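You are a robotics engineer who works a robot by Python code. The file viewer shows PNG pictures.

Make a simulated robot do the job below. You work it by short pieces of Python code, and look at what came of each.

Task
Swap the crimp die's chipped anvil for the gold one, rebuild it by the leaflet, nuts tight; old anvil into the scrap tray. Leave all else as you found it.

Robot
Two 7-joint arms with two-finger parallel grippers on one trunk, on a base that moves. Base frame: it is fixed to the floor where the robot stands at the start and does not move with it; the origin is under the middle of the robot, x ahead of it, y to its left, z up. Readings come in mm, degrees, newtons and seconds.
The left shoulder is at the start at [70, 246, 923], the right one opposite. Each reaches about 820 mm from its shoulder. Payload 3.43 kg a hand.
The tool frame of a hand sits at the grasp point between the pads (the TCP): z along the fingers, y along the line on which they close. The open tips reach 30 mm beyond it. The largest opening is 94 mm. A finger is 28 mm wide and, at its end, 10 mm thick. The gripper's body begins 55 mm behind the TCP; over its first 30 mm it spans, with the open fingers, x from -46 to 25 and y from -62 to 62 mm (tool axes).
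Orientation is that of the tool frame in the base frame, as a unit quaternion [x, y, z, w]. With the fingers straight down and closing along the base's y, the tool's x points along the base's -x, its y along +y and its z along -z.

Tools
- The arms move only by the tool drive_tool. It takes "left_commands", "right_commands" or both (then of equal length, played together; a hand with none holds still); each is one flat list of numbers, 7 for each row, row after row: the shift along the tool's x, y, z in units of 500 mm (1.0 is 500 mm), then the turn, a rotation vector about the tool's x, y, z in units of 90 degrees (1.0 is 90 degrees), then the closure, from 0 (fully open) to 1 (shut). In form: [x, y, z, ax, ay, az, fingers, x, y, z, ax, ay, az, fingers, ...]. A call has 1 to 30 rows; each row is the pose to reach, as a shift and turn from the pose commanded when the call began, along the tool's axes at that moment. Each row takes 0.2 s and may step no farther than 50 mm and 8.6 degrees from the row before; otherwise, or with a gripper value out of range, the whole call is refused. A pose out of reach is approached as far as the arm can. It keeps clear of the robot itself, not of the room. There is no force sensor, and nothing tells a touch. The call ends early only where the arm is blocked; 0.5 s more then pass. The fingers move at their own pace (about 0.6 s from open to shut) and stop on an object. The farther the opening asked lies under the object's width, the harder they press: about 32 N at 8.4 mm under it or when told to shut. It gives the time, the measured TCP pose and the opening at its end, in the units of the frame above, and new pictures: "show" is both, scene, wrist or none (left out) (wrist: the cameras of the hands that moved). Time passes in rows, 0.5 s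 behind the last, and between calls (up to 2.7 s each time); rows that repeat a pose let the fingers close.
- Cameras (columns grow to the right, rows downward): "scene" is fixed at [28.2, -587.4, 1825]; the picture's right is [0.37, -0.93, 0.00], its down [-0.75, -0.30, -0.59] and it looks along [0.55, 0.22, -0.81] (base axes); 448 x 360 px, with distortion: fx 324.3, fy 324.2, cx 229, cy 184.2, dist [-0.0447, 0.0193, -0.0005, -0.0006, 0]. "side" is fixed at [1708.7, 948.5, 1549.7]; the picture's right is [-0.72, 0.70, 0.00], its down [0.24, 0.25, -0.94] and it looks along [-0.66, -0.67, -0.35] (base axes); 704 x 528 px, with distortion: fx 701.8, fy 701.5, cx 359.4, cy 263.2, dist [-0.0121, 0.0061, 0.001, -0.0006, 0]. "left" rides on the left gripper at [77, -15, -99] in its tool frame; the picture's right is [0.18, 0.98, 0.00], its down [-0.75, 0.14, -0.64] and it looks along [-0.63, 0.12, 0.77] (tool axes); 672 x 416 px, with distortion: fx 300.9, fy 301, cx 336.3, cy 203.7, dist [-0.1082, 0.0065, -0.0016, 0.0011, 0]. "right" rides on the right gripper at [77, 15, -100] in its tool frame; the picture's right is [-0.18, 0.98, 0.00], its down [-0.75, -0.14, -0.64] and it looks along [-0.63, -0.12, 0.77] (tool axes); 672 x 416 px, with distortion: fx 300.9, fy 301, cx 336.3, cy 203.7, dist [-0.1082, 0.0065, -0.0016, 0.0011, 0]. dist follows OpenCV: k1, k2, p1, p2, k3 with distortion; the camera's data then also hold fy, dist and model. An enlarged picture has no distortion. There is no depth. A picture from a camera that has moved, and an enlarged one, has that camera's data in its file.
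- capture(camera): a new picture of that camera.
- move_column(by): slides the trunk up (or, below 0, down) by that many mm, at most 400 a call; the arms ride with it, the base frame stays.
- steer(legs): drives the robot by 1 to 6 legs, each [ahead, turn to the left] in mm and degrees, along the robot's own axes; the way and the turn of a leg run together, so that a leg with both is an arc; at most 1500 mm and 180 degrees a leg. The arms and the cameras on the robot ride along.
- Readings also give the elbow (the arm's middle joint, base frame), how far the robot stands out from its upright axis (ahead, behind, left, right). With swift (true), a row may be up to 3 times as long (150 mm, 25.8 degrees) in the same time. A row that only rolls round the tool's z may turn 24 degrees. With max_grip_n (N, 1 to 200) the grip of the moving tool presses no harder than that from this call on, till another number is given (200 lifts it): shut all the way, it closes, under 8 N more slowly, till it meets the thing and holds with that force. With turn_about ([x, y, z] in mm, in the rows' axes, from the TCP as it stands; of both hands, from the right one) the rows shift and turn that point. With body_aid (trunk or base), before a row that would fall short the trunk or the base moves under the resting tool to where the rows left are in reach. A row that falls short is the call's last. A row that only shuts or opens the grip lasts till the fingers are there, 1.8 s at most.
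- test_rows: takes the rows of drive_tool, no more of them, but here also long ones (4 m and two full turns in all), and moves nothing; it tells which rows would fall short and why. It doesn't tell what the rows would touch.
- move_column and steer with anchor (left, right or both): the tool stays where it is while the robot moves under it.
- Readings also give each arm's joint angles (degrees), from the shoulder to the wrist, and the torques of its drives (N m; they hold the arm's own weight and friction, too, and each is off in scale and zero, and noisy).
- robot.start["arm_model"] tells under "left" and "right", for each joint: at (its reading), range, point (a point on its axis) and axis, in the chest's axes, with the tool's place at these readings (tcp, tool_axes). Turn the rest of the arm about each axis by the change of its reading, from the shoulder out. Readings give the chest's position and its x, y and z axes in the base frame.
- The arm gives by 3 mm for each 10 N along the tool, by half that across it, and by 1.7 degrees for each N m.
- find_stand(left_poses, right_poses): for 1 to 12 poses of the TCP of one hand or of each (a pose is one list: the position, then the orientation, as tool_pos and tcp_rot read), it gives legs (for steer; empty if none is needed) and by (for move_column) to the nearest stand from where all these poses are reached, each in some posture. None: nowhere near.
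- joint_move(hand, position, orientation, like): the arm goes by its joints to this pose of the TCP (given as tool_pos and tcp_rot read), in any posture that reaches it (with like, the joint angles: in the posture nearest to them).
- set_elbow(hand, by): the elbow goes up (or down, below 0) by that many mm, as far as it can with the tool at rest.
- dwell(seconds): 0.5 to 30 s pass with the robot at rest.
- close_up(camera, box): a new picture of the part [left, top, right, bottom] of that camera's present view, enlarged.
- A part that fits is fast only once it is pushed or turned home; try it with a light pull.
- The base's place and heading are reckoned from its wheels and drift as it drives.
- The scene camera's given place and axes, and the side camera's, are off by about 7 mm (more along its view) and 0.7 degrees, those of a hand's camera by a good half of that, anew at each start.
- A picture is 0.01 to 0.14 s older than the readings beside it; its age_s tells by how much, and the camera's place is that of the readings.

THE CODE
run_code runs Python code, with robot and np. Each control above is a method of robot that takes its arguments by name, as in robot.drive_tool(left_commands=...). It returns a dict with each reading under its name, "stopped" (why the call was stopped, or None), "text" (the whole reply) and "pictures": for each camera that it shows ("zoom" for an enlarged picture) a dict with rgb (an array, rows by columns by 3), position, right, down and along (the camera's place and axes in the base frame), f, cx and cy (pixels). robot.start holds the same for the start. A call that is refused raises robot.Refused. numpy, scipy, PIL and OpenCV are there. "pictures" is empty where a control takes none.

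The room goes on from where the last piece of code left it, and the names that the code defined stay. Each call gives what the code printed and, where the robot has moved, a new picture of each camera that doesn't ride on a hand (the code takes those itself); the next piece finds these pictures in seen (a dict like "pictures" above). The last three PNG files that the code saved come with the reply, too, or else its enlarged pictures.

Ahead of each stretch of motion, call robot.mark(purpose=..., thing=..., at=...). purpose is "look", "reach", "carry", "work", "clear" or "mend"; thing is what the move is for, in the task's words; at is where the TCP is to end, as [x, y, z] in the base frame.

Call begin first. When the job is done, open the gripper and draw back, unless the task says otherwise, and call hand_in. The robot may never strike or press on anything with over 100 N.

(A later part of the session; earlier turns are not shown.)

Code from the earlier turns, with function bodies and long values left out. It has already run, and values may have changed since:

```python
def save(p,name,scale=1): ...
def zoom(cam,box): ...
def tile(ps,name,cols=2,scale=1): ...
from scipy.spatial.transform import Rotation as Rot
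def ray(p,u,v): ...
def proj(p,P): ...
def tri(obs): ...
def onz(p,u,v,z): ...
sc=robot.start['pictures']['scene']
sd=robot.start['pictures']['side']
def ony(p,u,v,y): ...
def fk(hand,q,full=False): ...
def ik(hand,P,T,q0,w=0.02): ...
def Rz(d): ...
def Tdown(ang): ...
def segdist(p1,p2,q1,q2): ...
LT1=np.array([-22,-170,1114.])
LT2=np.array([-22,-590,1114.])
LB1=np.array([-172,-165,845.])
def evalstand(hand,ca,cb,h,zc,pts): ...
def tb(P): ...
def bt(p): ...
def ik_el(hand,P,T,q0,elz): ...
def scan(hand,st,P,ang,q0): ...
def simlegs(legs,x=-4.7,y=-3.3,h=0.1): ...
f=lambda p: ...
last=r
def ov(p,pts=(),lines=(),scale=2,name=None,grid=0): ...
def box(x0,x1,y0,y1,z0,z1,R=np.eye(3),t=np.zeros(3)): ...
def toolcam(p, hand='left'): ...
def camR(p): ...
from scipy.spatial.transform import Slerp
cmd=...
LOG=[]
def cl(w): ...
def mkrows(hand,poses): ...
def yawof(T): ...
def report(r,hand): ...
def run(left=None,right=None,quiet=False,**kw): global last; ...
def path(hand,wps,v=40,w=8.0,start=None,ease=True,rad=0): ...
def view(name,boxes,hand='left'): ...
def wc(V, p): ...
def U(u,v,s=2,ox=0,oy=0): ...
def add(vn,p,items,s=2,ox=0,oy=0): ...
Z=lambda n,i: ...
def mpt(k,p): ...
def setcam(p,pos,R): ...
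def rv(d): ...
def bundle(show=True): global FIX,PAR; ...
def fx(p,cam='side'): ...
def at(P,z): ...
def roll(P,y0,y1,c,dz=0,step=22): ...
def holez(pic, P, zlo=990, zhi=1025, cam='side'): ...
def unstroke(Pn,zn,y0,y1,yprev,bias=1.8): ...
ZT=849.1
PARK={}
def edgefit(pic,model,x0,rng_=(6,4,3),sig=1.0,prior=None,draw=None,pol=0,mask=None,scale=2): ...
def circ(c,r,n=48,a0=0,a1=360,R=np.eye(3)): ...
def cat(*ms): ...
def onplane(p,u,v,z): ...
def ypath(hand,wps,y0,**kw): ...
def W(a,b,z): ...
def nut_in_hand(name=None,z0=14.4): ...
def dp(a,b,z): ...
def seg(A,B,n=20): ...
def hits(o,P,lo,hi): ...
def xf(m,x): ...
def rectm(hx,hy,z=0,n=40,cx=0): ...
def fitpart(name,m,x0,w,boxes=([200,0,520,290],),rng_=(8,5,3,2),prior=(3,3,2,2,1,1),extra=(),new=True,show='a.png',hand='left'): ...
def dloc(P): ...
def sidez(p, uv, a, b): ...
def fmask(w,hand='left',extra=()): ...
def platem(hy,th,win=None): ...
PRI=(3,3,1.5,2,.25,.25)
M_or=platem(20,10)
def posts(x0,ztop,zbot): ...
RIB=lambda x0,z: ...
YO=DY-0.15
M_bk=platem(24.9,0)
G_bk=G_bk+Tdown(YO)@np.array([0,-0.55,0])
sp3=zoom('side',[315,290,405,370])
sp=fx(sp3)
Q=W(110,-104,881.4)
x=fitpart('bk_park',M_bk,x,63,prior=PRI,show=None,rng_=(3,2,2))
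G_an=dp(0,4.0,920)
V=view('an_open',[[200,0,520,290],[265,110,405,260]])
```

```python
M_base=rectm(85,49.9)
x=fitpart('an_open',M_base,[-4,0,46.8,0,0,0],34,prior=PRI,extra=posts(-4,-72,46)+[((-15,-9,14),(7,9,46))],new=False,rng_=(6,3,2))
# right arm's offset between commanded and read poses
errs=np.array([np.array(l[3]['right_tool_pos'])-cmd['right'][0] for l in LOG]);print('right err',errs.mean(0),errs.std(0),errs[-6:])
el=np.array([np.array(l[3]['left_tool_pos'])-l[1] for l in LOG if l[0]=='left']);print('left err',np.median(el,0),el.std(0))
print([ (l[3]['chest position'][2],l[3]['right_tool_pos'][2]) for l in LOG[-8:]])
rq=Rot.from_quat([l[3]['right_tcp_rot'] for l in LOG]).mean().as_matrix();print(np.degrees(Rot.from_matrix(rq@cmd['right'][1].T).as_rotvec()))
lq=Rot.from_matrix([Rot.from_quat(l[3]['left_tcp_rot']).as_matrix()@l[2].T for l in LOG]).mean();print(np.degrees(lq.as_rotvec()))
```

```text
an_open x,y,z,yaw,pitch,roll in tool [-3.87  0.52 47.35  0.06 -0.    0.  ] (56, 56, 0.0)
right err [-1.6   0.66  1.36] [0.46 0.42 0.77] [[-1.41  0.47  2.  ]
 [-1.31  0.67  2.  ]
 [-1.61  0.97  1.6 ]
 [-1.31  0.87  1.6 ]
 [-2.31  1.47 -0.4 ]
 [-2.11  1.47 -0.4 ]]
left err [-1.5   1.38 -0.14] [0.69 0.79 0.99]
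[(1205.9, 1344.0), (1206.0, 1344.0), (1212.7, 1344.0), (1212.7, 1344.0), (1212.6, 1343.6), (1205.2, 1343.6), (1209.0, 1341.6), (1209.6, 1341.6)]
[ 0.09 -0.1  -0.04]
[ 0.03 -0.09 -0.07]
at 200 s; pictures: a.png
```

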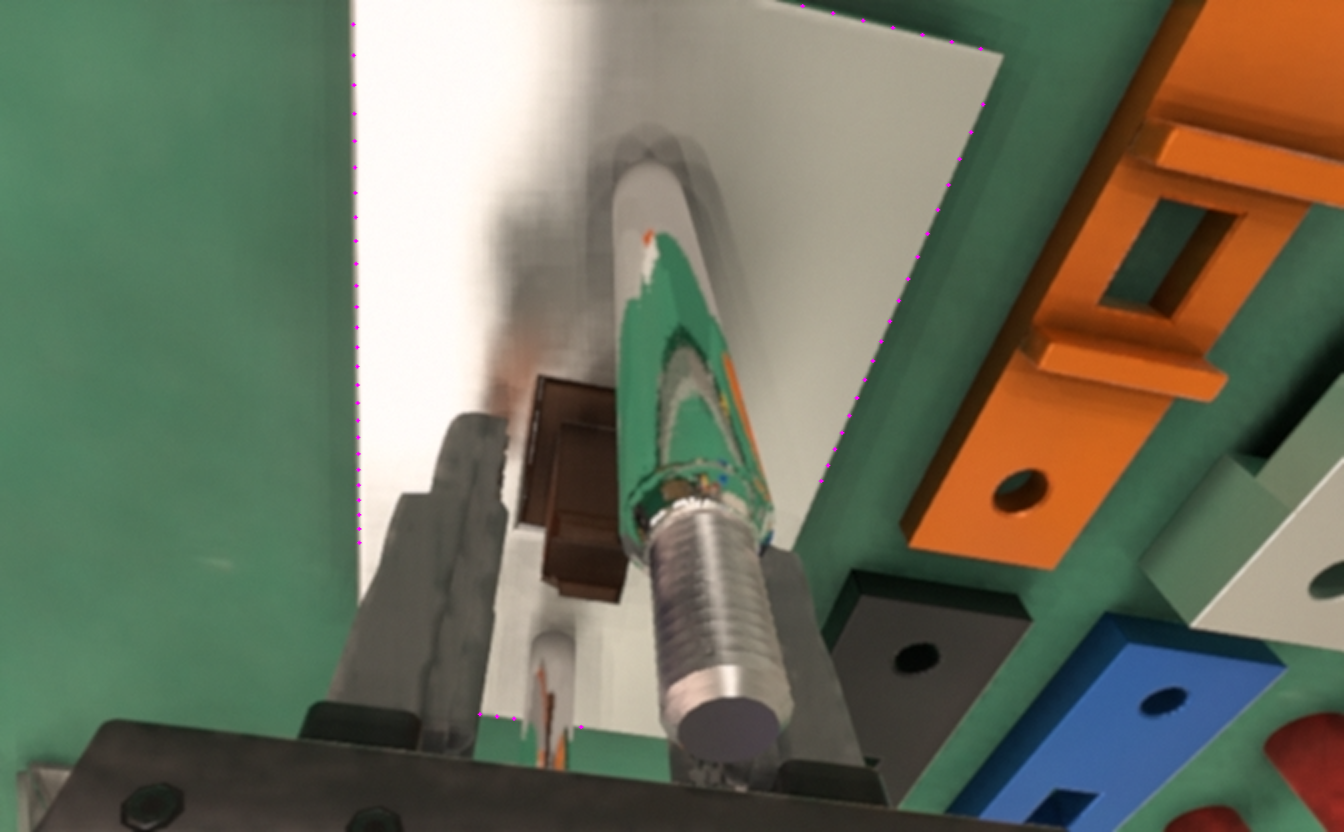

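```python
G_an=G_an+Tdown(YO)@np.array([0,0.45,0])
run([(G_an,Tdown(YO),cl(34)),(G_an,Tdown(YO),1.0)])
robot.mark(purpose='carry',thing="chipped anvil",at=list(W(-10,-120,1335)))
run(ypath('left',[(G_an+[0,0,16],YO,1,5),(G_an+[0,0,55],YO,1,18)],YO))
V=view('an_up',[[200,0,520,290],[265,70,405,260]]);save(V['z'][1],'a.png',2)
sp4=zoom('side',[315,285,405,365]);save(sp4,'b.png',1.6)
```

```text
left t 201.0 cmd(tb) [  7.8   4.  920. ] yaw 79.6 err [-2.1  0.2 -0.8] rot err [-0.23  0.1  -0.  ] w 15.3
   q [94.5, 67.1, 66.0, 131.5, -76.3, -87.9, 13.1] tau [9.32, 0.62, 7.28, 1.18, -0.1, 0.23, -0.22] elbow [ -91.  313. 1206.] chest z 1209.6  
left t 202.9 cmd(tb) [  7.8   4.  975. ] yaw 79.6 err [-1.9  2.3 -0.7] rot err [ 0.06 -0.25 -0.17] w 15.3
   q [102.9, 69.2, 67.8, 134.3, -65.2, -95.4, 14.9] tau [9.73, -0.08, 8.33, 0.01, 0.02, 0.0, -0.16] elbow [ -99.  318. 1226.] chest z 1209.6
at 203 s; pictures: scene, side, a.png, b.png
```

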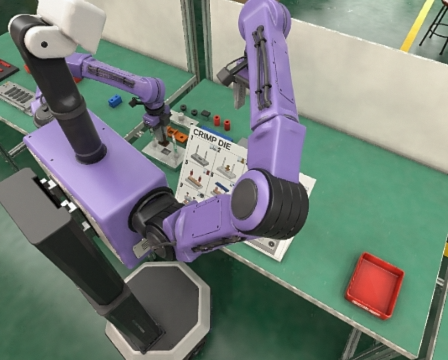

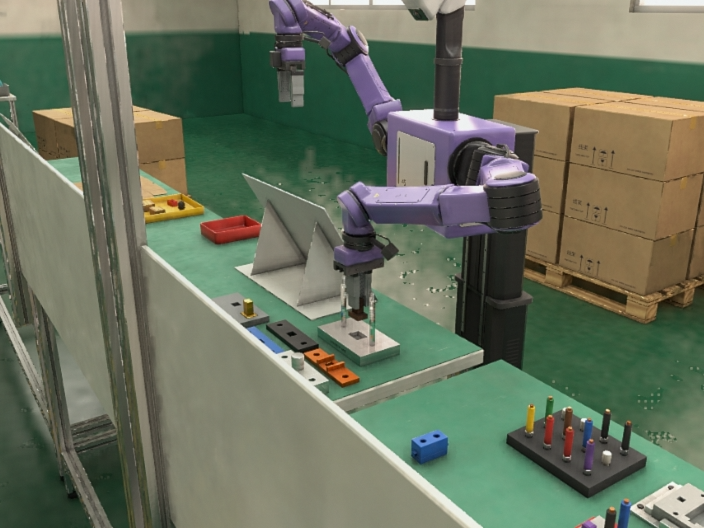

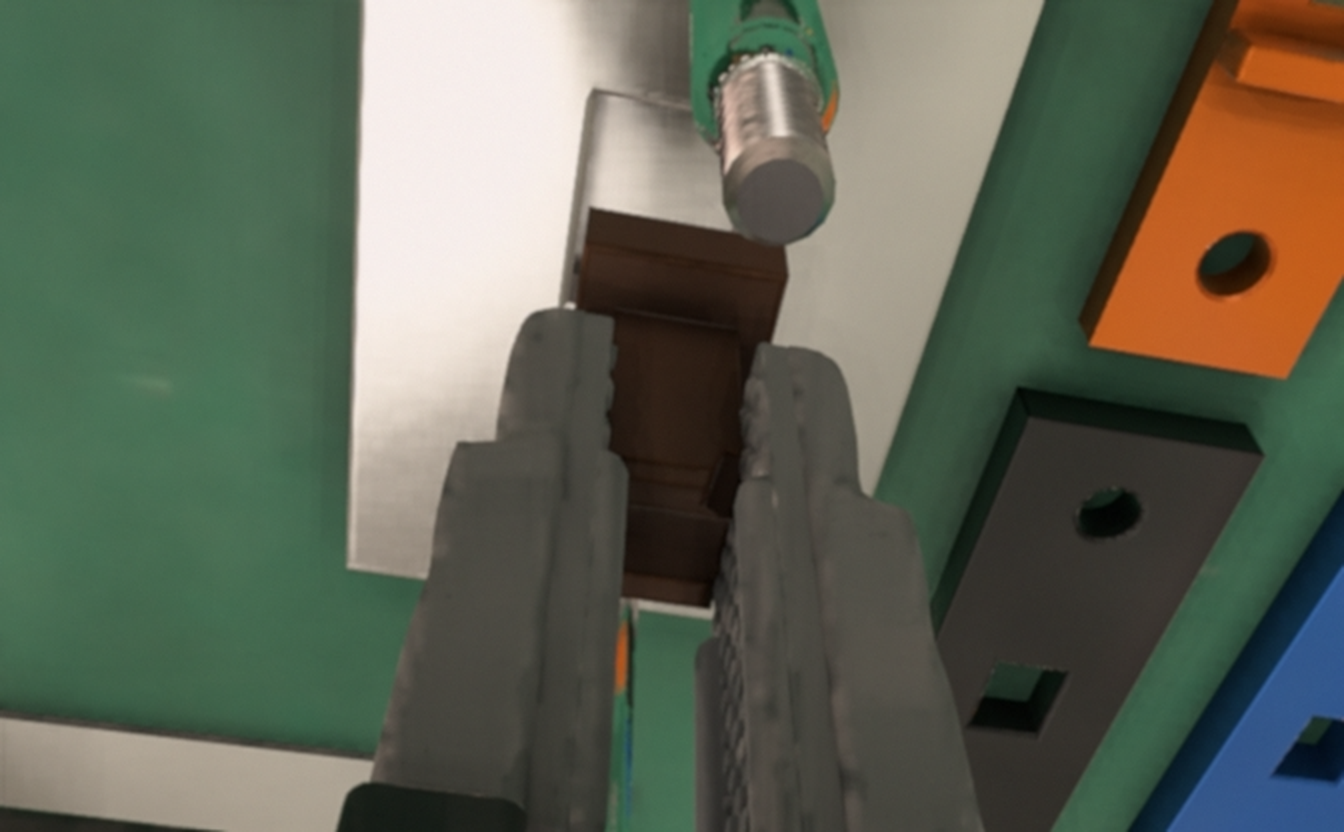

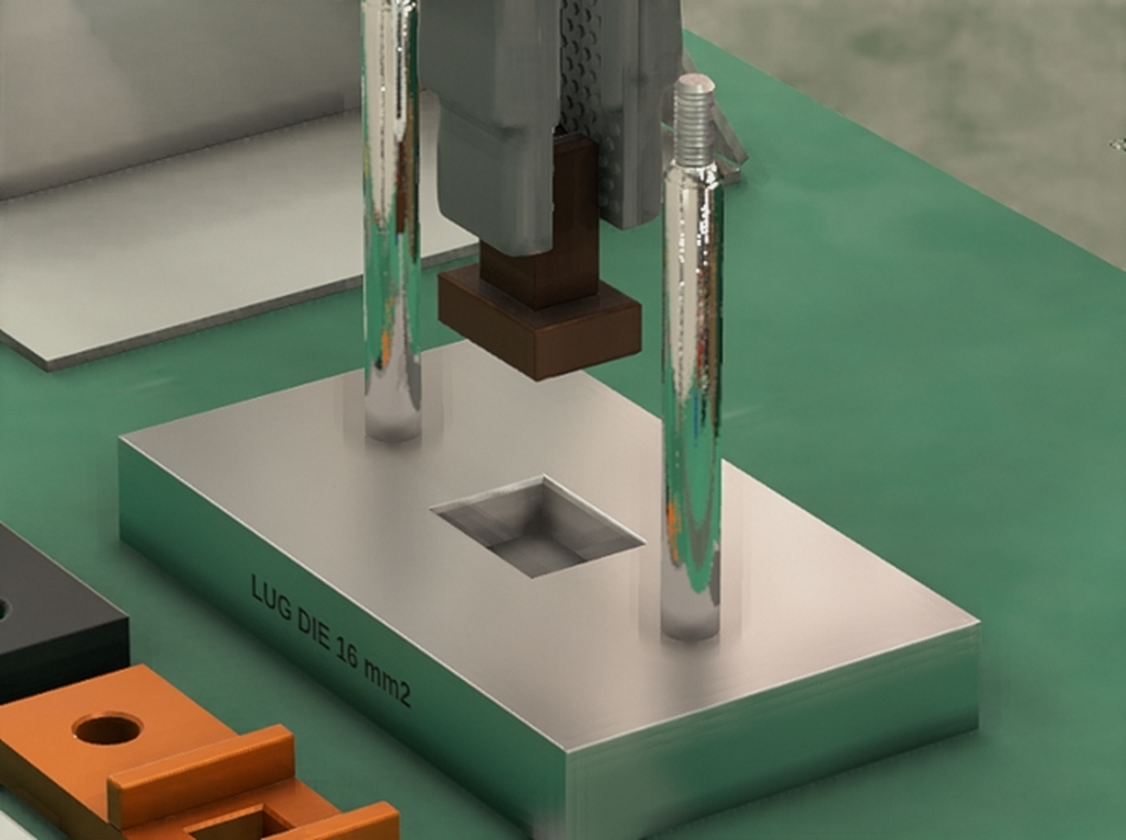

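```python
sp=fx(sp4)
print(sidez(sp,U(537,326,1.6),13,18),sidez(sp,U(537,380,1.6),13,18),sidez(sp,U(641,304,1.6),-13,18),sidez(sp,U(439,273,1.6),13,-18))
p=toolcam(Z('an_up',1));print(onz(p,*U(590,208),59.3),onz(p,*U(783,248),59.3))
PHI=35.;dvec=np.array([np.cos(np.radians(PHI)),np.sin(np.radians(PHI)),0])
xr=np.array([0,0,-1.]);TRh=np.stack([xr,np.cross(dvec,xr),dvec],1)
H=W(60,-170,1290)
TLh=Tdown(PHI+90);PLh=H-TLh@np.array([-4,0,53.3])
PRh=H-24*dvec-np.array([0,0,1.0]);PRpre=PRh-70*dvec
rowsL=ypath('left',[(at(cmd['left'][0],1075),YO,1),(W(40,-60,1230),105,1),(PLh,PHI+90,1)],YO)
rowsR=path('right',[(PRpre,TRh,cl(56))])
print(len(rowsL),len(rowsR))
t=robot.test_rows(left_commands=mkrows('left',rowsL));print(t['text'])
t=robot.test_rows(right_commands=mkrows('right',rowsR+path('right',[(PRh,TRh,cl(56))],start=rowsR[-1])));print(t['text'])
q=np.array(last['right_joint angles'],float);cp=np.array([326.0,-102.4,1207]);Rc=Rz(-22)
for P,T,c in rowsR[::2]+[(PRh,TRh,0)]:
    q,e=ik('right',Rc.T@(P-cp),Rc.T@T,q);pp=fk('right',q,True)[2]
    print(round(e,1),q.round(),'elbow',tb(Rc@pp[3]+cp).round(),'wrist',tb(Rc@pp[5]+cp).round(),'cam',tb(P+T@np.array([112,15,-112])).round(),'tip',tb(P+T@[0,0,30]).round())
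```

```text
(np.float64(928.15), np.float64(1.7)) (np.float64(916.25), np.float64(1.6)) (np.float64(926.4), np.float64(0.2)) (np.float64(926.4), np.float64(1.5))
[ 13.15 -12.8   59.3 ] [12.37 13.22 59.3 ]
12 14
every row is in reach
right hand would fall short: row 13 (row 13: joint 4 at its end (1 is at the shoulder); short by 15.0 mm and 8.0 degrees; another posture of the arm reaches the last pose; with body_aid the robot looks for a place from which the rows are in reach)
0.0 [ 168.   44.   52.  103.    7. -126.   89.] elbow [-356. -584. 1425.] wrist [ -86. -414. 1530.] cam [-189. -378. 1446.] tip [ -73. -410. 1310.]
0.0 [ 166.   51.   60.  111.  -10. -108.   80.] elbow [-360. -608. 1401.] wrist [-118. -403. 1513.] cam [-203. -372. 1409.] tip [ -55. -379. 1303.]
0.0 [163.  57.  65. 120. -25. -90.  72.] elbow [-364. -627. 1377.] wrist [-145. -397. 1485.] cam [-206. -366. 1366.] tip [ -38. -348. 1298.]
0.0 [160.  62.  68. 129. -42. -72.  66.] elbow [-366. -643. 1354.] wrist [-163. -392. 1447.] cam [-198. -358. 1319.] tip [ -23. -317. 1295.]
0.0 [155.  66.  68. 137. -62. -53.  63.] elbow [-363. -654. 1333.] wrist [-170. -388. 1402.] cam [-178. -347. 1271.] tip [  -9. -285. 1292.]
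0.0 [146.  67.  69. 143. -92. -35.  68.] elbow [-350. -660. 1316.] wrist [-165. -382. 1352.] cam [-148. -332. 1226.] tip [   3. -254. 1291.]
0.7 [ 120.   66.   83.  144. -135.  -26.   84.] elbow [-310. -666. 1276.] wrist [-146. -374. 1302.] cam [-108. -311. 1186.] tip [  13. -223. 1289.]
0.0 [ 107.   49.   90.  132. -151.  -31.   93.] elbow [-223. -629. 1268.] wrist [ -91. -321. 1289.] cam [ -47. -256. 1177.] tip [  64. -166. 1289.]
at 203 s; pictures: scene, side
```

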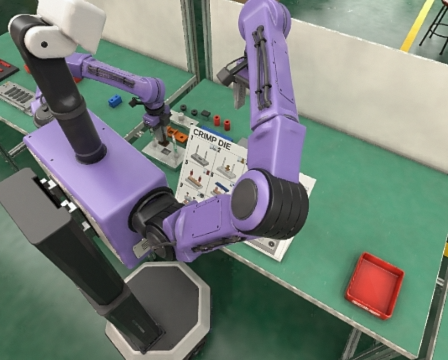

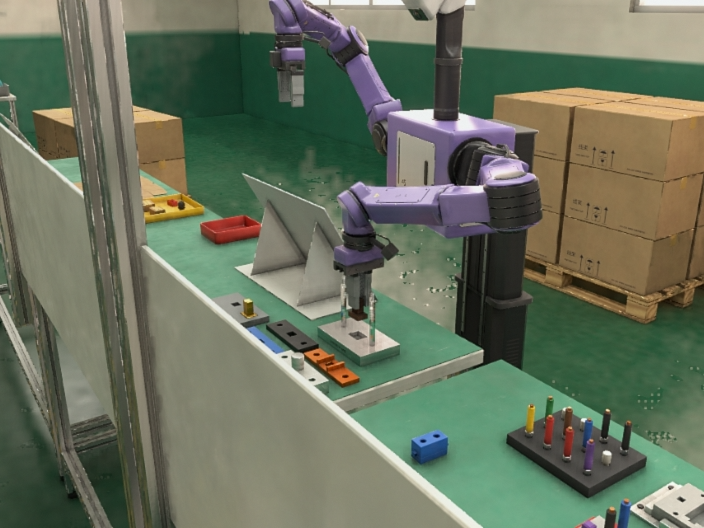

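```python
def showplan(hand,rows,step=2):
    q=np.array(last[hand+'_joint angles'],float);cp=np.array([326.0,-102.4,last['chest position'][2]]);Rc=Rz(-22)
    for i,(P,T,c) in enumerate(rows):
        q,e=ik(hand,Rc.T@(P-cp),Rc.T@T,q);pp=fk(hand,q,True)[2]
        if i%step==0 or i==len(rows)-1:
            el=tb(Rc@pp[3]+cp);wr=tb(Rc@pp[5]+cp)
            print(round(e,1),q.round(),'elbow',el.round(),'wrist',wr.round(),'cam',tb(P+T@np.array([112,15 if hand=='right' else -15,-112])).round(),'tip',tb(P+T@[0,0,30]).round(),'leaf',int(min(segdist(el,wr,LT1,LT2),segdist(el,wr,LT1,LB1))))
LT1=np.array([-15,-165,1115.]);LT2=np.array([-15,-590,1115.]);LB1=np.array([-165,-165,849.])
PHI=62.;dvec=np.array([np.cos(np.radians(PHI)),np.sin(np.radians(PHI)),0])
TRh=np.stack([xr,np.cross(dvec,xr),dvec],1)
H=W(85,-175,1270)
TLh=Tdown(PHI+90);PLh=H-TLh@np.array([-4.3,0,53.3])
PRh=H-24*dvec-np.array([0,0,1.0]);PRpre=PRh-55*dvec
rowsL=ypath('left',[(at(cmd['left'][0],1075),YO,1),(W(45,-55,1220),115,1),(PLh,PHI+90,1)],YO)
rowsR=path('right',[(PRpre,TRh,cl(56))])
print(len(rowsL),len(rowsR))
t=robot.test_rows(left_commands=mkrows('left',rowsL));print(t['text'])
rr=rowsR+path('right',[(PRh,TRh,cl(56))],start=rowsR[-1])
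t=robot.test_rows(right_commands=mkrows('right',rr));print(t['text'])
showplan('right',rr);showplan('left',rowsL,3)
```

```text
13 16
every row is in reach
every row is in reach
0.0 [ 168.   44.   52.  103.    7. -126.   89.] elbow [-354. -585. 1426.] wrist [ -82. -417. 1529.] cam [-186. -382. 1447.] tip [ -72. -411. 1310.] leaf 411
0.0 [ 163.   51.   60.  108.   -7. -109.   76.] elbow [-350. -611. 1399.] wrist [ -97. -420. 1512.] cam [-189. -389. 1415.] tip [ -48. -385. 1301.] leaf 396
0.0 [157.  57.  65. 114. -19. -93.  64.] elbow [-347. -631. 1372.] wrist [-106. -426. 1486.] cam [-182. -396. 1376.] tip [ -25. -358. 1294.] leaf 374
0.0 [151.  62.  69. 119. -29. -75.  50.] elbow [-344. -647. 1346.] wrist [-107. -434. 1453.] cam [-165. -400. 1333.] tip [  -4. -331. 1288.] leaf 345
0.0 [143.  65.  71. 123. -37. -58.  33.] elbow [-337. -657. 1321.] wrist [ -98. -440. 1413.] cam [-138. -400. 1287.] tip [  16. -304. 1283.] leaf 307
0.0 [131.  66.  75. 125. -38. -41.  11.] elbow [-323. -663. 1298.] wrist [ -79. -443. 1369.] cam [-100. -394. 1243.] tip [  35. -278. 1279.] leaf 261
0.0 [112.  64.  86. 123. -30. -30. -19.] elbow [-294. -664. 1266.] wrist [ -49. -442. 1324.] cam [ -54. -380. 1201.] tip [  51. -252. 1274.] leaf 210
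0.0 [ 89.  58. 103. 117. -17. -31. -49.] elbow [-254. -654. 1212.] wrist [  -9. -434. 1280.] cam [  -2. -359. 1165.] tip [  66. -228. 1270.] leaf 157
0.0 [ 86.  51. 105. 113. -17. -29. -54.] elbow [-223. -637. 1202.] wrist [  10. -405. 1269.] cam [  20. -326. 1157.] tip [  78. -195. 1269.] leaf 140
0.0 [ 88.  46. 102. 111. -19. -25. -54.] elbow [-203. -623. 1207.] wrist [  19. -379. 1269.] cam [  29. -300. 1157.] tip [  87. -169. 1269.] leaf 139
0.0 [105.  69.  69. 134. -61. -98.  16.] elbow [ -99.  318. 1234.] wrist [   8.    4. 1184.] cam [  -6.  116. 1106.] tip [  8.   4. 964.] leaf 183
0.0 [ 121.   65.   74.  130.  -37. -111.   28.] elbow [ -98.  308. 1278.] wrist [  15.   -8. 1293.] cam [ -13.  102. 1215.] tip [  15.   -8. 1073.] leaf 239
0.0 [ 134.   51.   72.  115.  -20. -117.   51.] elbow [ -85.  262. 1344.] wrist [  39.  -46. 1388.] cam [ -29.   44. 1310.] tip [  39.  -46. 1168.] leaf 302
0.0 [ 141.   33.   68.   95.   -8. -118.   71.] elbow [ -83.  185. 1404.] wrist [  62. -112. 1460.] cam [ -36.  -56. 1382.] tip [  62. -112. 1240.] leaf 354
0.0 [ 144.   15.   64.   73.    4. -124.   86.] elbow [ -93.  103. 1434.] wrist [  81. -174. 1513.] cam [ -30. -153. 1435.] tip [  81. -174. 1293.] leaf 381
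at 203 s; pictures: scene, side
```

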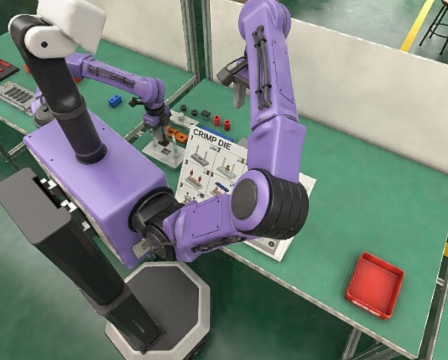

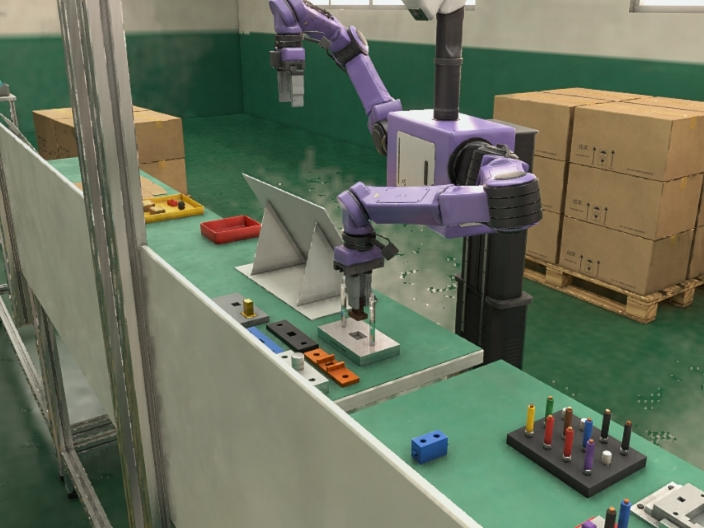

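```python
H=W(85,-175,1282);PLh=H-TLh@np.array([-4.3,0,53.3]);PRh=H-24*dvec-np.array([0,0,1.0]);PRpre=PRh-55*dvec
rowsL=ypath('left',[(at(cmd['left'][0],1075),YO,1),(W(45,-55,1220),115,1),(PLh,PHI+90,1)],YO,v=38)
rowsR=path('right',[(PRpre,TRh,cl(58))])
robot.mark(purpose='carry',thing="chipped anvil",at=list(PLh))
run(left=rowsL,right=rowsR)
V=view('ho1',[[200,60,520,290]]);VR=view('ho1r',[[200,60,520,290]],'right')
tile([V['full'],VR['full']],'a.png',2,1.4)
u=proj(fx(sd),H)[0];print(u);sp5=zoom('side',[int(u[0]-70),int(u[1]-60),int(u[0]+70),int(u[1]+50)]);save(sp5,'b.png',1.6)
```

```text
left t 206.9 cmd(tb) [  80.9 -173.7 1335.3] yaw 152.0 err [-2.   0.7 -0.5] rot err [-0.17 -0.19 -0.02] w 15.3
   q [144.9, 15.0, 64.0, 70.9, 6.3, -126.6, 87.4] tau [12.95, 4.14, 5.78, -6.26, -0.05, 0.13, -0.24] elbow [ -96.  100. 1434.] chest z 1207.8  
right t 206.9 cmd(tb) [  60.6 -250.1 1281. ] yaw 18.4 err [-2.8 -0.4  0.7] rot err [-0.04  0.07  0.16] w 58.6
   q [82.3, 54.8, 110.9, 114.6, -18.9, -33.3, -48.6] tau [12.71, 0.11, 8.75, 0.1, 0.29, 0.56, 0.06] elbow [-242. -647. 1192.] chest z 1207.8  
[279.83 137.37]
at 207 s; pictures: scene, side, a.png, b.png
```

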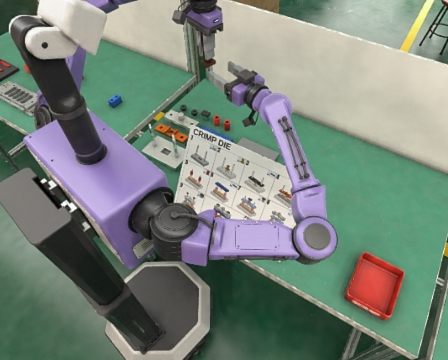

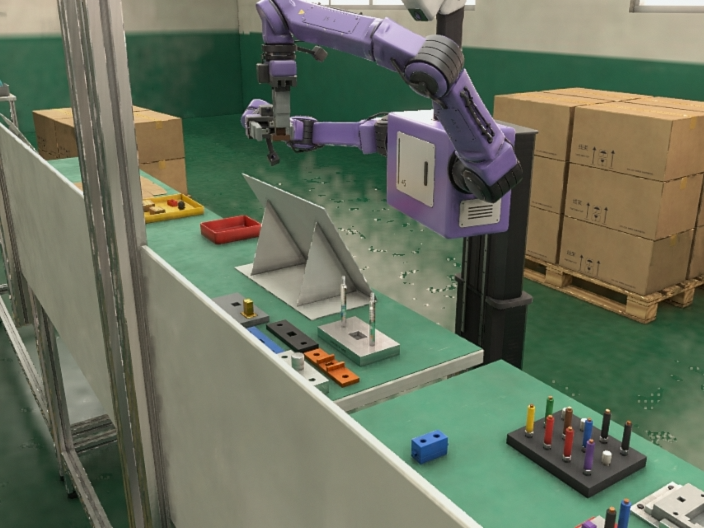

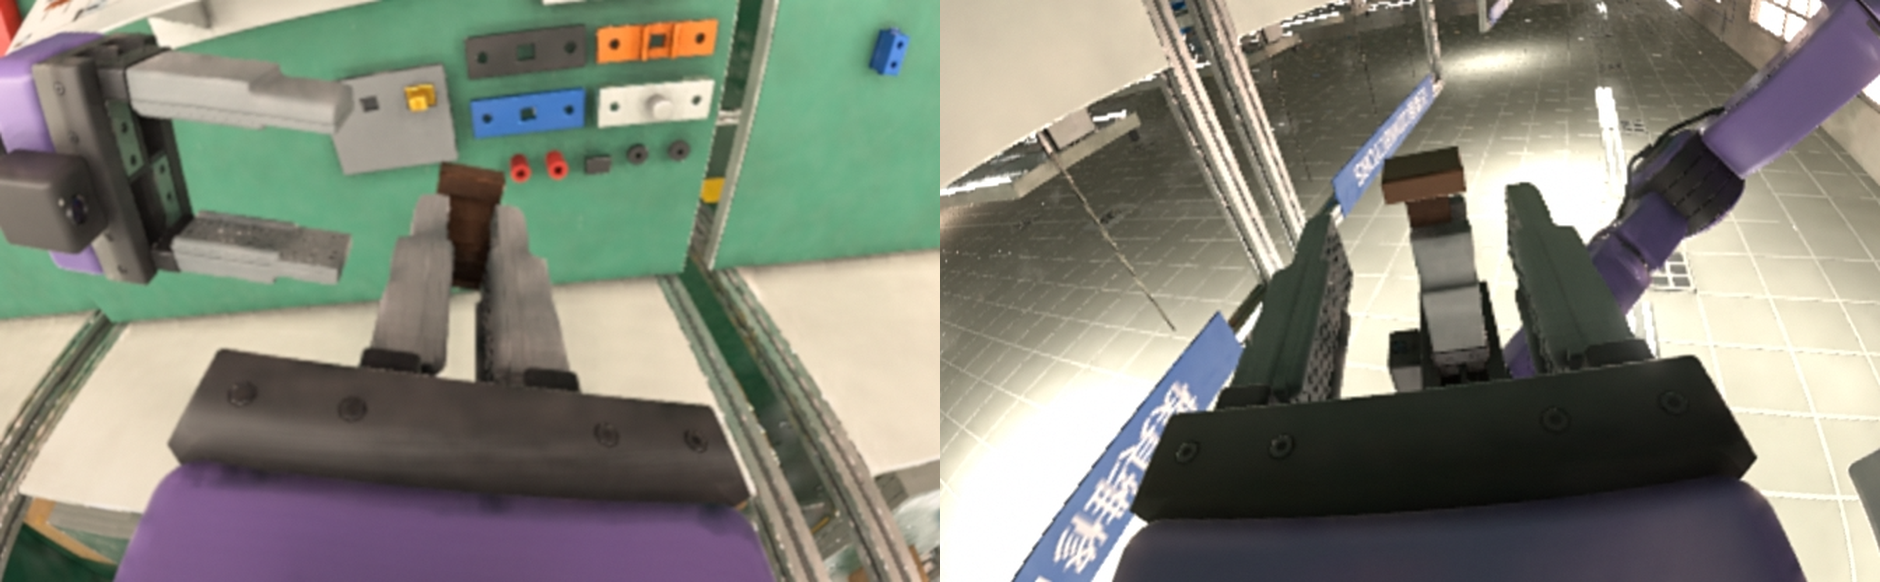

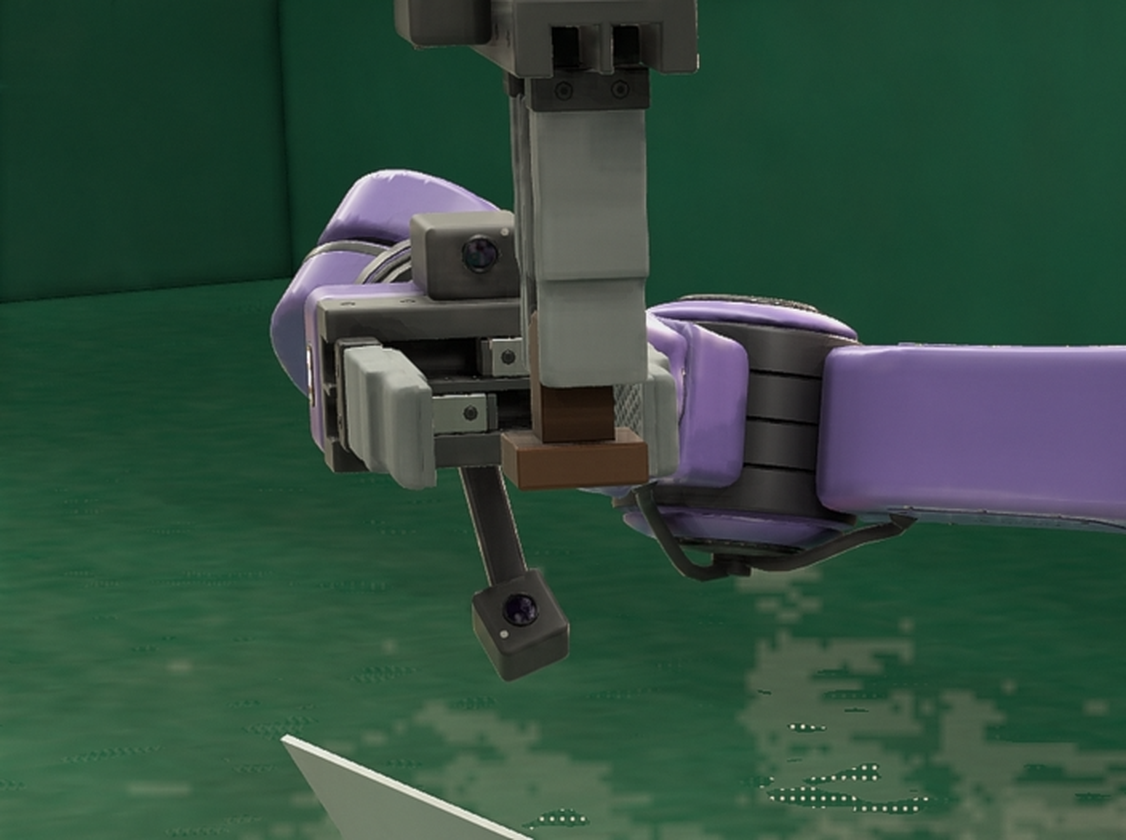

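```python
V=view('ho1',[[130,20,400,230]])
Pr,Tr,_=cmd['right'];Pr=Pr+[0,0,1]
ln=box(-13.6,13.6,30,40,0,30,Tr,Pr)+box(-13.6,13.6,-40,-30,0,30,Tr,Pr)+box(-18,18,-13,13,-6,6,TLh,H)
ov(wc(V,V['z'][0]),lines=ln,name='a.png')
ov(fx(sp5),lines=ln,name='b.png');
```

```text
at 207 s; pictures: a.png, b.png
```

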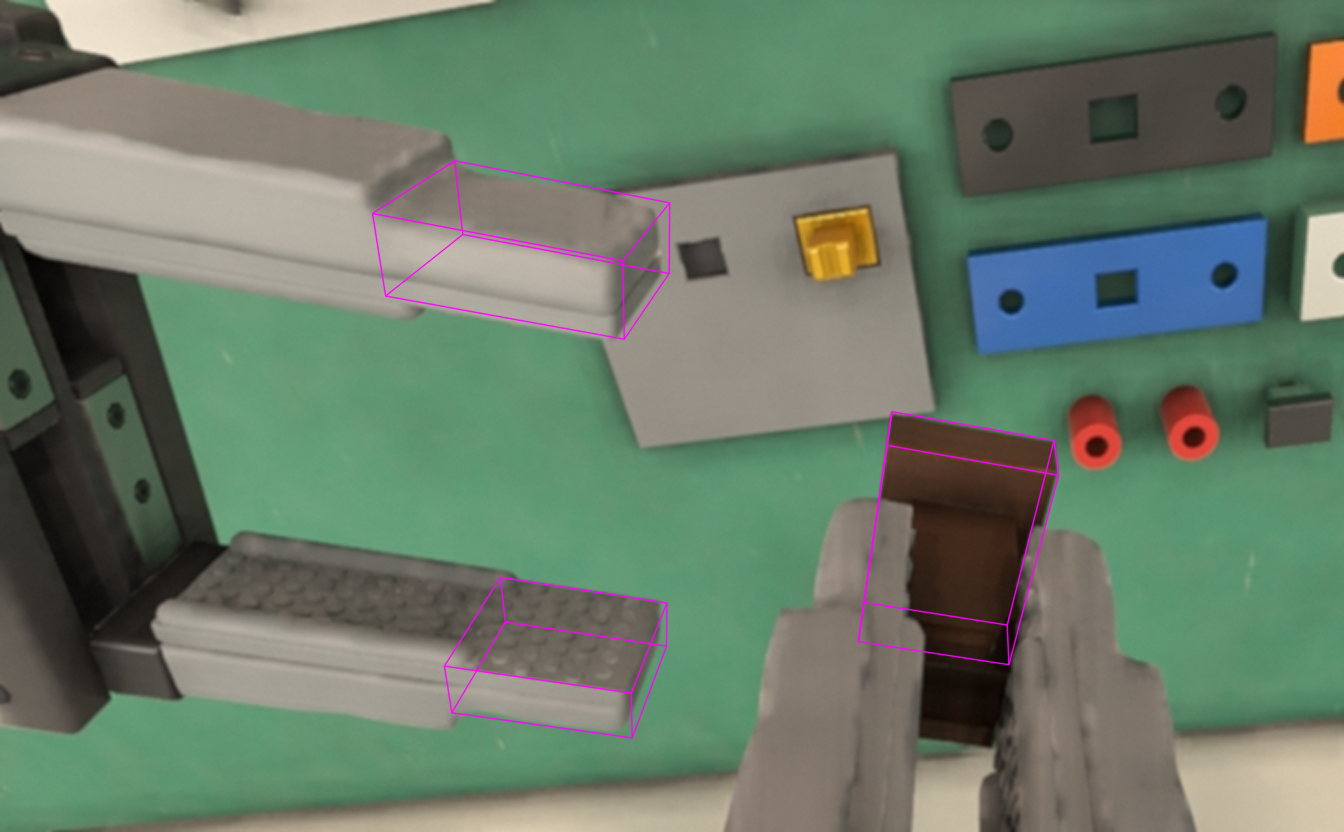

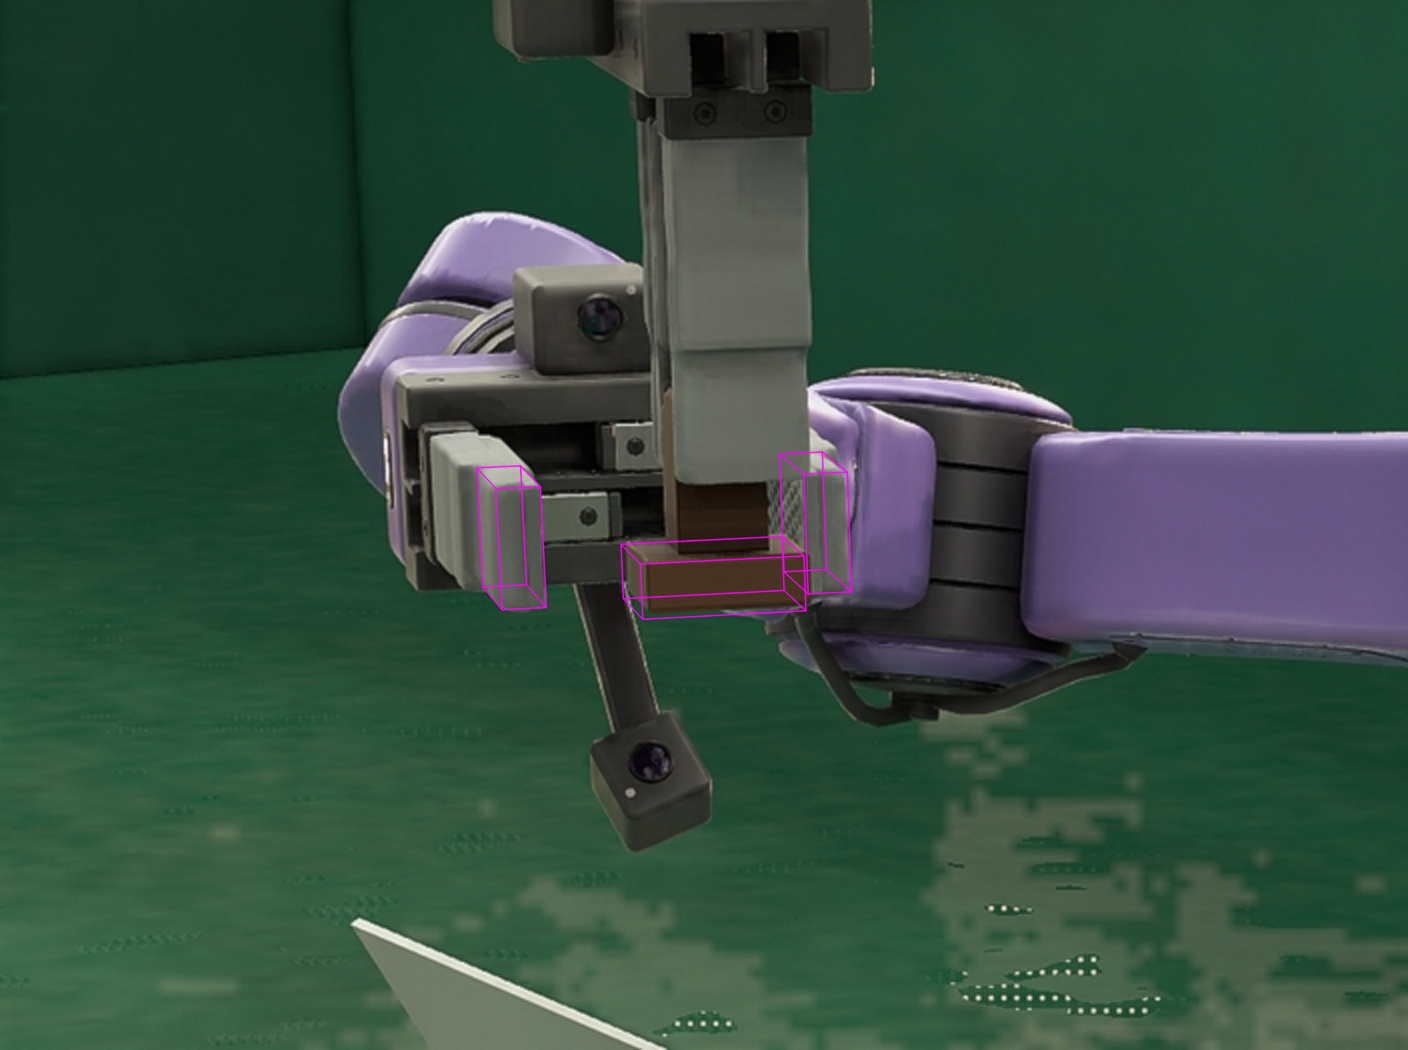

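```python
robot.mark(purpose='reach',thing="chipped anvil",at=list(PRh))
run(right=path('right',[(PRh,TRh,cl(52))],v=15))
r=run(right=[(PRh,TRh,1.0)])
assert 33<r['right_width']<38
robot.mark(purpose='clear',thing="chipped anvil",at=list(PLh+[0,0,32]))
run(left=[(PLh,TLh,cl(36)),(PLh+[0,0,10],TLh,cl(36)),(PLh+[0,0,24],TLh,cl(36)),(PLh+[0,0,32],TLh,cl(36))])
print(last['right_width'])
sp6=zoom('side',[int(u[0]-70),int(u[1]-60),int(u[0]+70),int(u[1]+50)]);save(sp6,'b.png',1.6)
scn=fx(sc,'scene')
TC=np.array([tb(onz(scn,*U(u_,v_,3),ZT+40)) for u_,v_ in ((1096,757),(1213,812),(1170,952),(1040,875))]);print(TC,TC.mean(0))
p=wc(V,V['z'][0]);print('gold pocket',[tb(onz(p,*U(*uv),864.2))[:2].round(1) for uv in ((794,215),(871,206),(879,266))])
```

```text
right t 208.6 cmd(tb) [  77.6 -197.8 1281. ] yaw -90.0 err [-2.9 -0.   0.8] rot err [-0.04  0.07  0.16] w 52.3
   q [87.0, 45.5, 105.4, 110.8, -24.2, -26.4, -47.5] tau [14.2, 0.51, 9.41, 0.01, 0.28, 0.44, 0.05] elbow [-199. -623. 1204.] chest z 1207.8  
right t 209.7 cmd(tb) [  77.6 -197.8 1281. ] yaw 0.0 err [-3.5  0.3  0.5] rot err [ 0.04 -0.07  0.16] w 35.3
   q [87.0, 45.6, 105.3, 111.0, -24.3, -26.2, -47.5] tau [13.15, -0.4, 9.35, -1.19, 0.22, 0.57, -0.03] elbow [-202. -619. 1204.] chest z 1207.8  
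left t 211.2 cmd(tb) [  80.9 -173.7 1367.3] yaw 152.0 err [-1.9  2.3 -1.9] rot err [-0.17 -0.19 -0.13] w 36.3
   q [146.8, 11.4, 62.3, 63.4, 13.5, -133.5, 88.7] tau [12.66, 3.34, 4.74, -6.46, 0.06, 0.05, -0.18] elbow [-105.   83. 1444.] chest z 1207.8  
35.3
[[ -18.63 -807.31  889.1 ]
 [ -16.6  -929.53  889.1 ]
 [-176.33 -928.07  889.1 ]
 [-168.77 -798.06  889.1 ]] [ -95.08 -865.74  889.1 ]
gold pocket [array([ 130.7, -266.9]), array([ 131.6, -228.2]), array([ 160. , -229.5])]
at 211 s; pictures: scene, side, b.png
```

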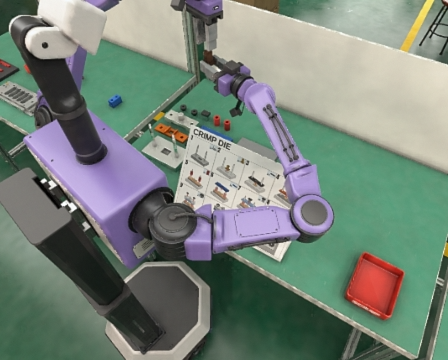

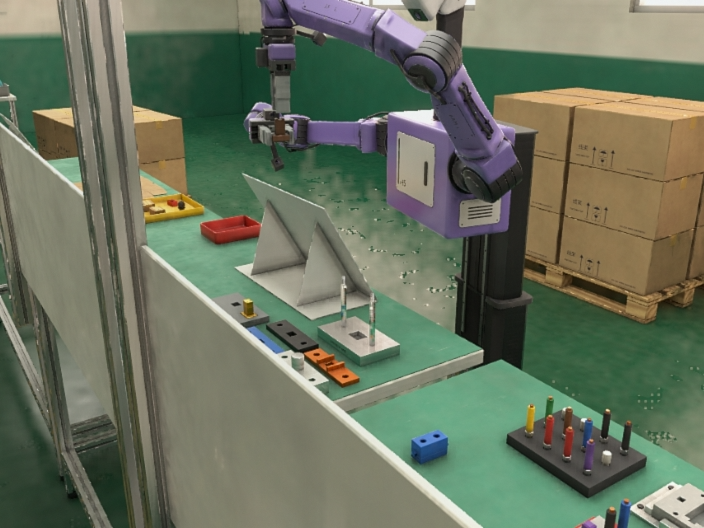

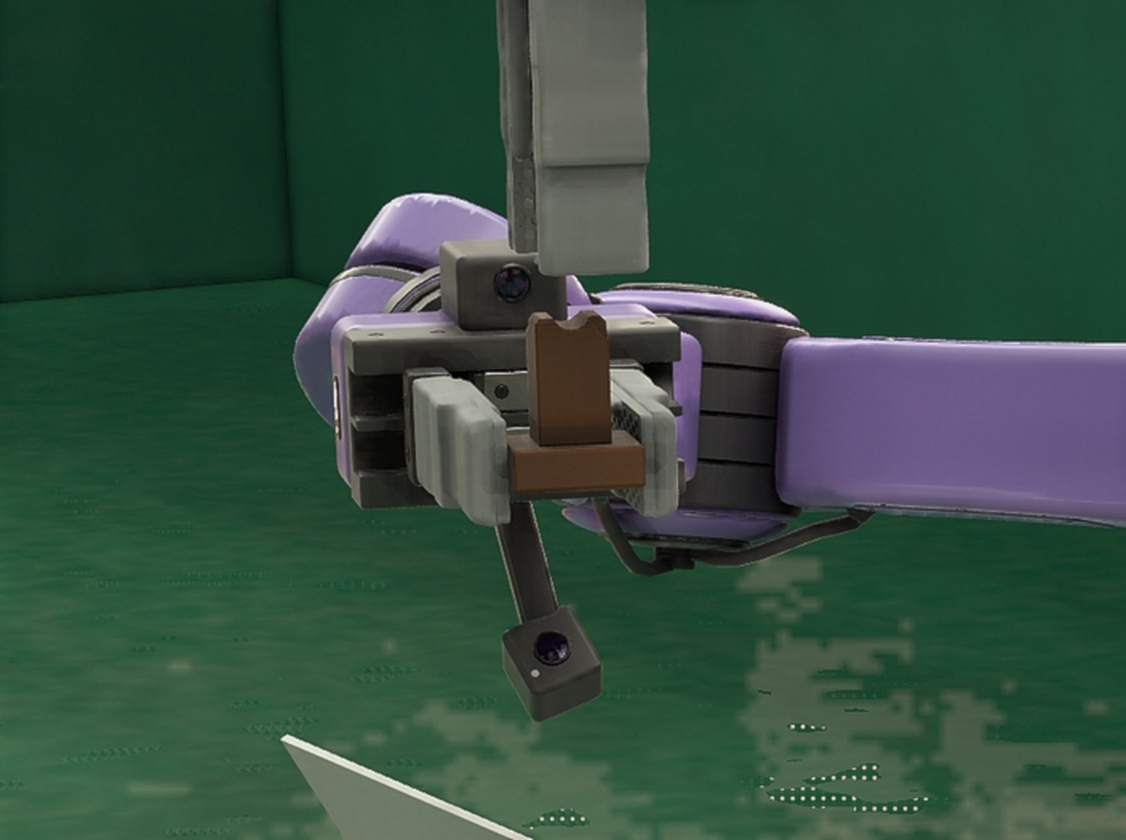

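```python
Tend=Tdown(170);Tmid=Slerp([0,1],Rot.from_matrix([TRh,Tend]))(0.45).as_matrix()
TRAY=W(-95,-866,1010)
rowsR=path('right',[(W(10,-440,1275),Tmid,1),(W(-85,-770,1170),Tend,1),(TRAY,Tend,1)],v=44,rad=1.5)
GOLD=W(146.2,-248.3,0);YG=80.2
G_gold=at(GOLD+Tdown(YG)@np.array([4,0,0]),0)
P=cmd['left'][0].copy()
rowsL=[tuple(cmd['left'])]*3+ypath('left',[(W(130,-205,1220),100,cl(36)),(at(G_gold,1075),YG,cl(36)),(at(G_gold,965),YG,cl(36),30)],152,rad=1.2)
print(len(rowsL),len(rowsR))
print(robot.test_rows(left_commands=mkrows('left',rowsL+[(at(G_gold,910),Tdown(YG),.6)]))['text'],robot.test_rows(right_commands=mkrows('right',rowsR))['text'])
showplan('right',rowsR);showplan('left',rowsL+[(at(G_gold,910),Tdown(YG),.6)],2)
```

```text
18 20
left hand would fall short: row 12, 13, 14, 15, 16, 17, 18, 19 (row 12: the arm would meet the other arm; short by 12.0 mm and 2.0 degrees; another posture of the arm reaches the last pose; with body_aid the robot looks for a place from which the rows are in reach) every row is in reach
0.0 [ 91.  50. 102. 113. -25. -27. -42.] elbow [-218. -633. 1218.] wrist [   8. -395. 1290.] cam [  15. -321. 1175.] tip [  82. -189. 1279.] leaf 159
0.0 [106.  64.  93. 118. -29. -37. -19.] elbow [-287. -664. 1252.] wrist [ -32. -458. 1326.] cam [ -39. -400. 1202.] tip [  64. -268. 1271.] leaf 207
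0.0 [115.  73.  89. 118. -31. -57.   2.] elbow [-336. -676. 1256.] wrist [ -62. -513. 1362.] cam [ -86. -470. 1234.] tip [  44. -347. 1263.] leaf 247
0.0 [121.  79.  88. 115. -29. -78.  17.] elbow [-365. -679. 1251.] wrist [ -82. -563. 1390.] cam [-126. -534. 1263.] tip [  22. -429. 1250.] leaf 276
0.0 [123.  83.  87. 110. -27. -98.  28.] elbow [-385. -681. 1242.] wrist [ -94. -613. 1397.] cam [-156. -593. 1276.] tip [  -2. -512. 1224.] leaf 287
0.0 [ 124.   85.   85.  104.  -26. -117.   37.] elbow [-394. -681. 1236.] wrist [ -98. -663. 1393.] cam [-178. -648. 1283.] tip [ -28. -596. 1196.] leaf 294
0.0 [ 124.   85.   82.   96.  -26. -133.   44.] elbow [-394. -681. 1234.] wrist [ -94. -713. 1382.] cam [-192. -700. 1286.] tip [ -55. -680. 1168.] leaf 298
0.0 [ 122.   84.   79.   87.  -32. -142.   46.] elbow [-387. -682. 1234.] wrist [ -83. -759. 1353.] cam [-194. -745. 1274.] tip [ -79. -757. 1133.] leaf 293
0.0 [ 116.   86.   76.   80.  -45. -127.   28.] elbow [-392. -682. 1224.] wrist [ -89. -811. 1292.] cam [-201. -796. 1214.] tip [ -89. -811. 1072.] leaf 287
0.0 [ 108.   84.   72.   70.  -53. -110.   10.] elbow [-382. -683. 1217.] wrist [ -94. -855. 1218.] cam [-206. -840. 1140.] tip [ -94. -855.  998.] leaf 287
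0.0 [ 105.   83.   71.   67.  -53. -105.    5.] elbow [-376. -683. 1216.] wrist [ -95. -866. 1200.] cam [-207. -851. 1122.] tip [ -95. -866.  980.] leaf 288
0.0 [ 147.   11.   62.   62.   15. -135.   89.] elbow [-105.   81. 1442.] wrist [  81. -174. 1557.] cam [ -30. -153. 1479.] tip [  81. -174. 1337.] leaf 400
0.0 [ 147.   11.   62.   62.   15. -135.   89.] elbow [-105.   81. 1442.] wrist [  81. -174. 1557.] cam [ -30. -153. 1479.] tip [  81. -174. 1337.] leaf 400
0.0 [ 141.   13.   67.   66.    5. -130.   77.] elbow [ -84.   87. 1425.] wrist [  92. -181. 1523.] cam [ -12. -138. 1445.] tip [  92. -181. 1303.] leaf 378
0.0 [ 133.   15.   72.   69.   -5. -125.   62.] elbow [ -57.   91. 1398.] wrist [ 107. -191. 1478.] cam [  19. -120. 1400.] tip [ 107. -190. 1258.] leaf 345
0.0 [ 125.   16.   77.   71.  -15. -122.   46.] elbow [ -34.   89. 1367.] wrist [ 122. -200. 1433.] cam [  56. -109. 1355.] tip [ 122. -200. 1213.] leaf 310
0.0 [ 116.   15.   80.   73.  -26. -117.   32.] elbow [ -14.   83. 1330.] wrist [ 134. -215. 1372.] cam [  91. -111. 1294.] tip [ 134. -215. 1152.] leaf 265
0.0 [ 107.   13.   81.   73.  -38. -110.   20.] elbow [   2.   69. 1286.] wrist [ 142. -235. 1297.] cam [ 118. -125. 1219.] tip [ 142. -235. 1077.] leaf 210
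0.0 [  99.   12.   80.   72.  -47. -103.   13.] elbow [   9.   61. 1250.] wrist [ 146. -244. 1230.] cam [ 131. -132. 1152.] tip [ 146. -244. 1010.] leaf 167
0.0 [ 94.  12.  78.  72. -54. -97.  11.] elbow [  11.   59. 1220.] wrist [ 146. -244. 1170.] cam [ 131. -132. 1092.] tip [ 146. -244.  950.] leaf 137
0.0 [ 87.  10.  76.  68. -61. -90.   7.] elbow [  10.   51. 1184.] wrist [ 146. -244. 1100.] cam [ 131. -132. 1022.] tip [ 146. -244.  880.] leaf 114
at 211 s; pictures: scene, side
```

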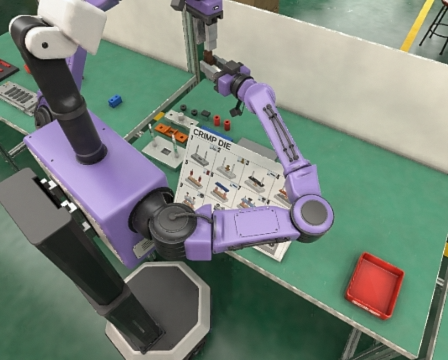

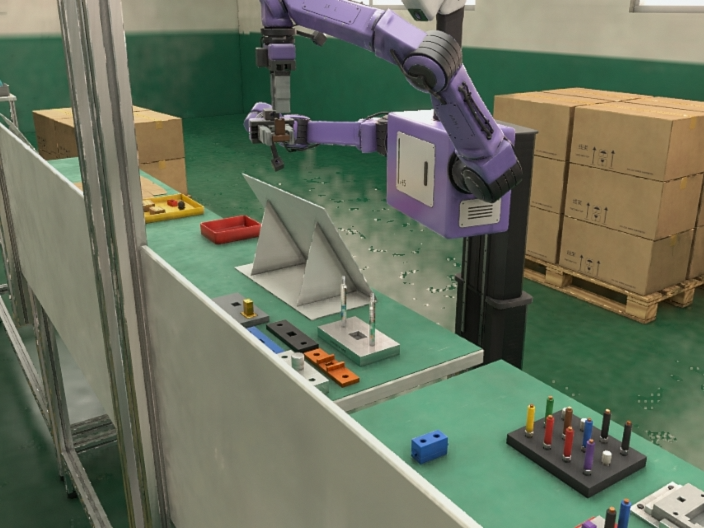

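```python
rowsL=[rowsL[0]]*2+rowsL
n=max(len(rowsL),len(rowsR));rl=rowsL+[rowsL[-1]]*(n-len(rowsL));rr=rowsR+[rowsR[-1]]*(n-len(rowsR))
t=robot.test_rows(left_commands=mkrows('left',rl),right_commands=mkrows('right',rr))['text'];print(t)
robot.mark(purpose='reach',thing="gold anvil",at=list(at(G_gold,910)))
run(left=rl,right=rr)
V=view('gold_hi',[[255,70,415,220],[200,0,520,290]]);save(V['z'][0],'a.png',2)
VR=view('tray1',[],'right');tile([V['full'],VR['full']],'b.png',2,1.4)
```

```text
every row is in reach
left t 216.5 cmd(tb) [ 146.2 -244.3  965. ] yaw 80.2 err [-1.8  1.7  0.1] rot err [-0.16  0.01 -0.02] w 36.3
   q [91.4, 12.1, 79.3, 71.9, -56.1, -96.3, 10.6] tau [17.27, 1.56, 8.8, -0.97, -0.06, 0.08, -0.21] elbow [  12.   59. 1207.] chest z 1206.5  
right t 216.5 cmd(tb) [ -95. -866. 1010.] yaw 170.0 err [-2.3  1.9 -1.2] rot err [ 0.11 -0.01 -0.1 ] w 35.3
   q [113.6, 83.0, 61.7, 68.2, -52.5, -104.9, 5.7] tau [10.11, -7.16, 8.45, -0.26, -0.08, 0.02, 0.09] elbow [-380. -683. 1216.] chest z 1206.5
at 216 s; pictures: scene, side, a.png, b.png
```

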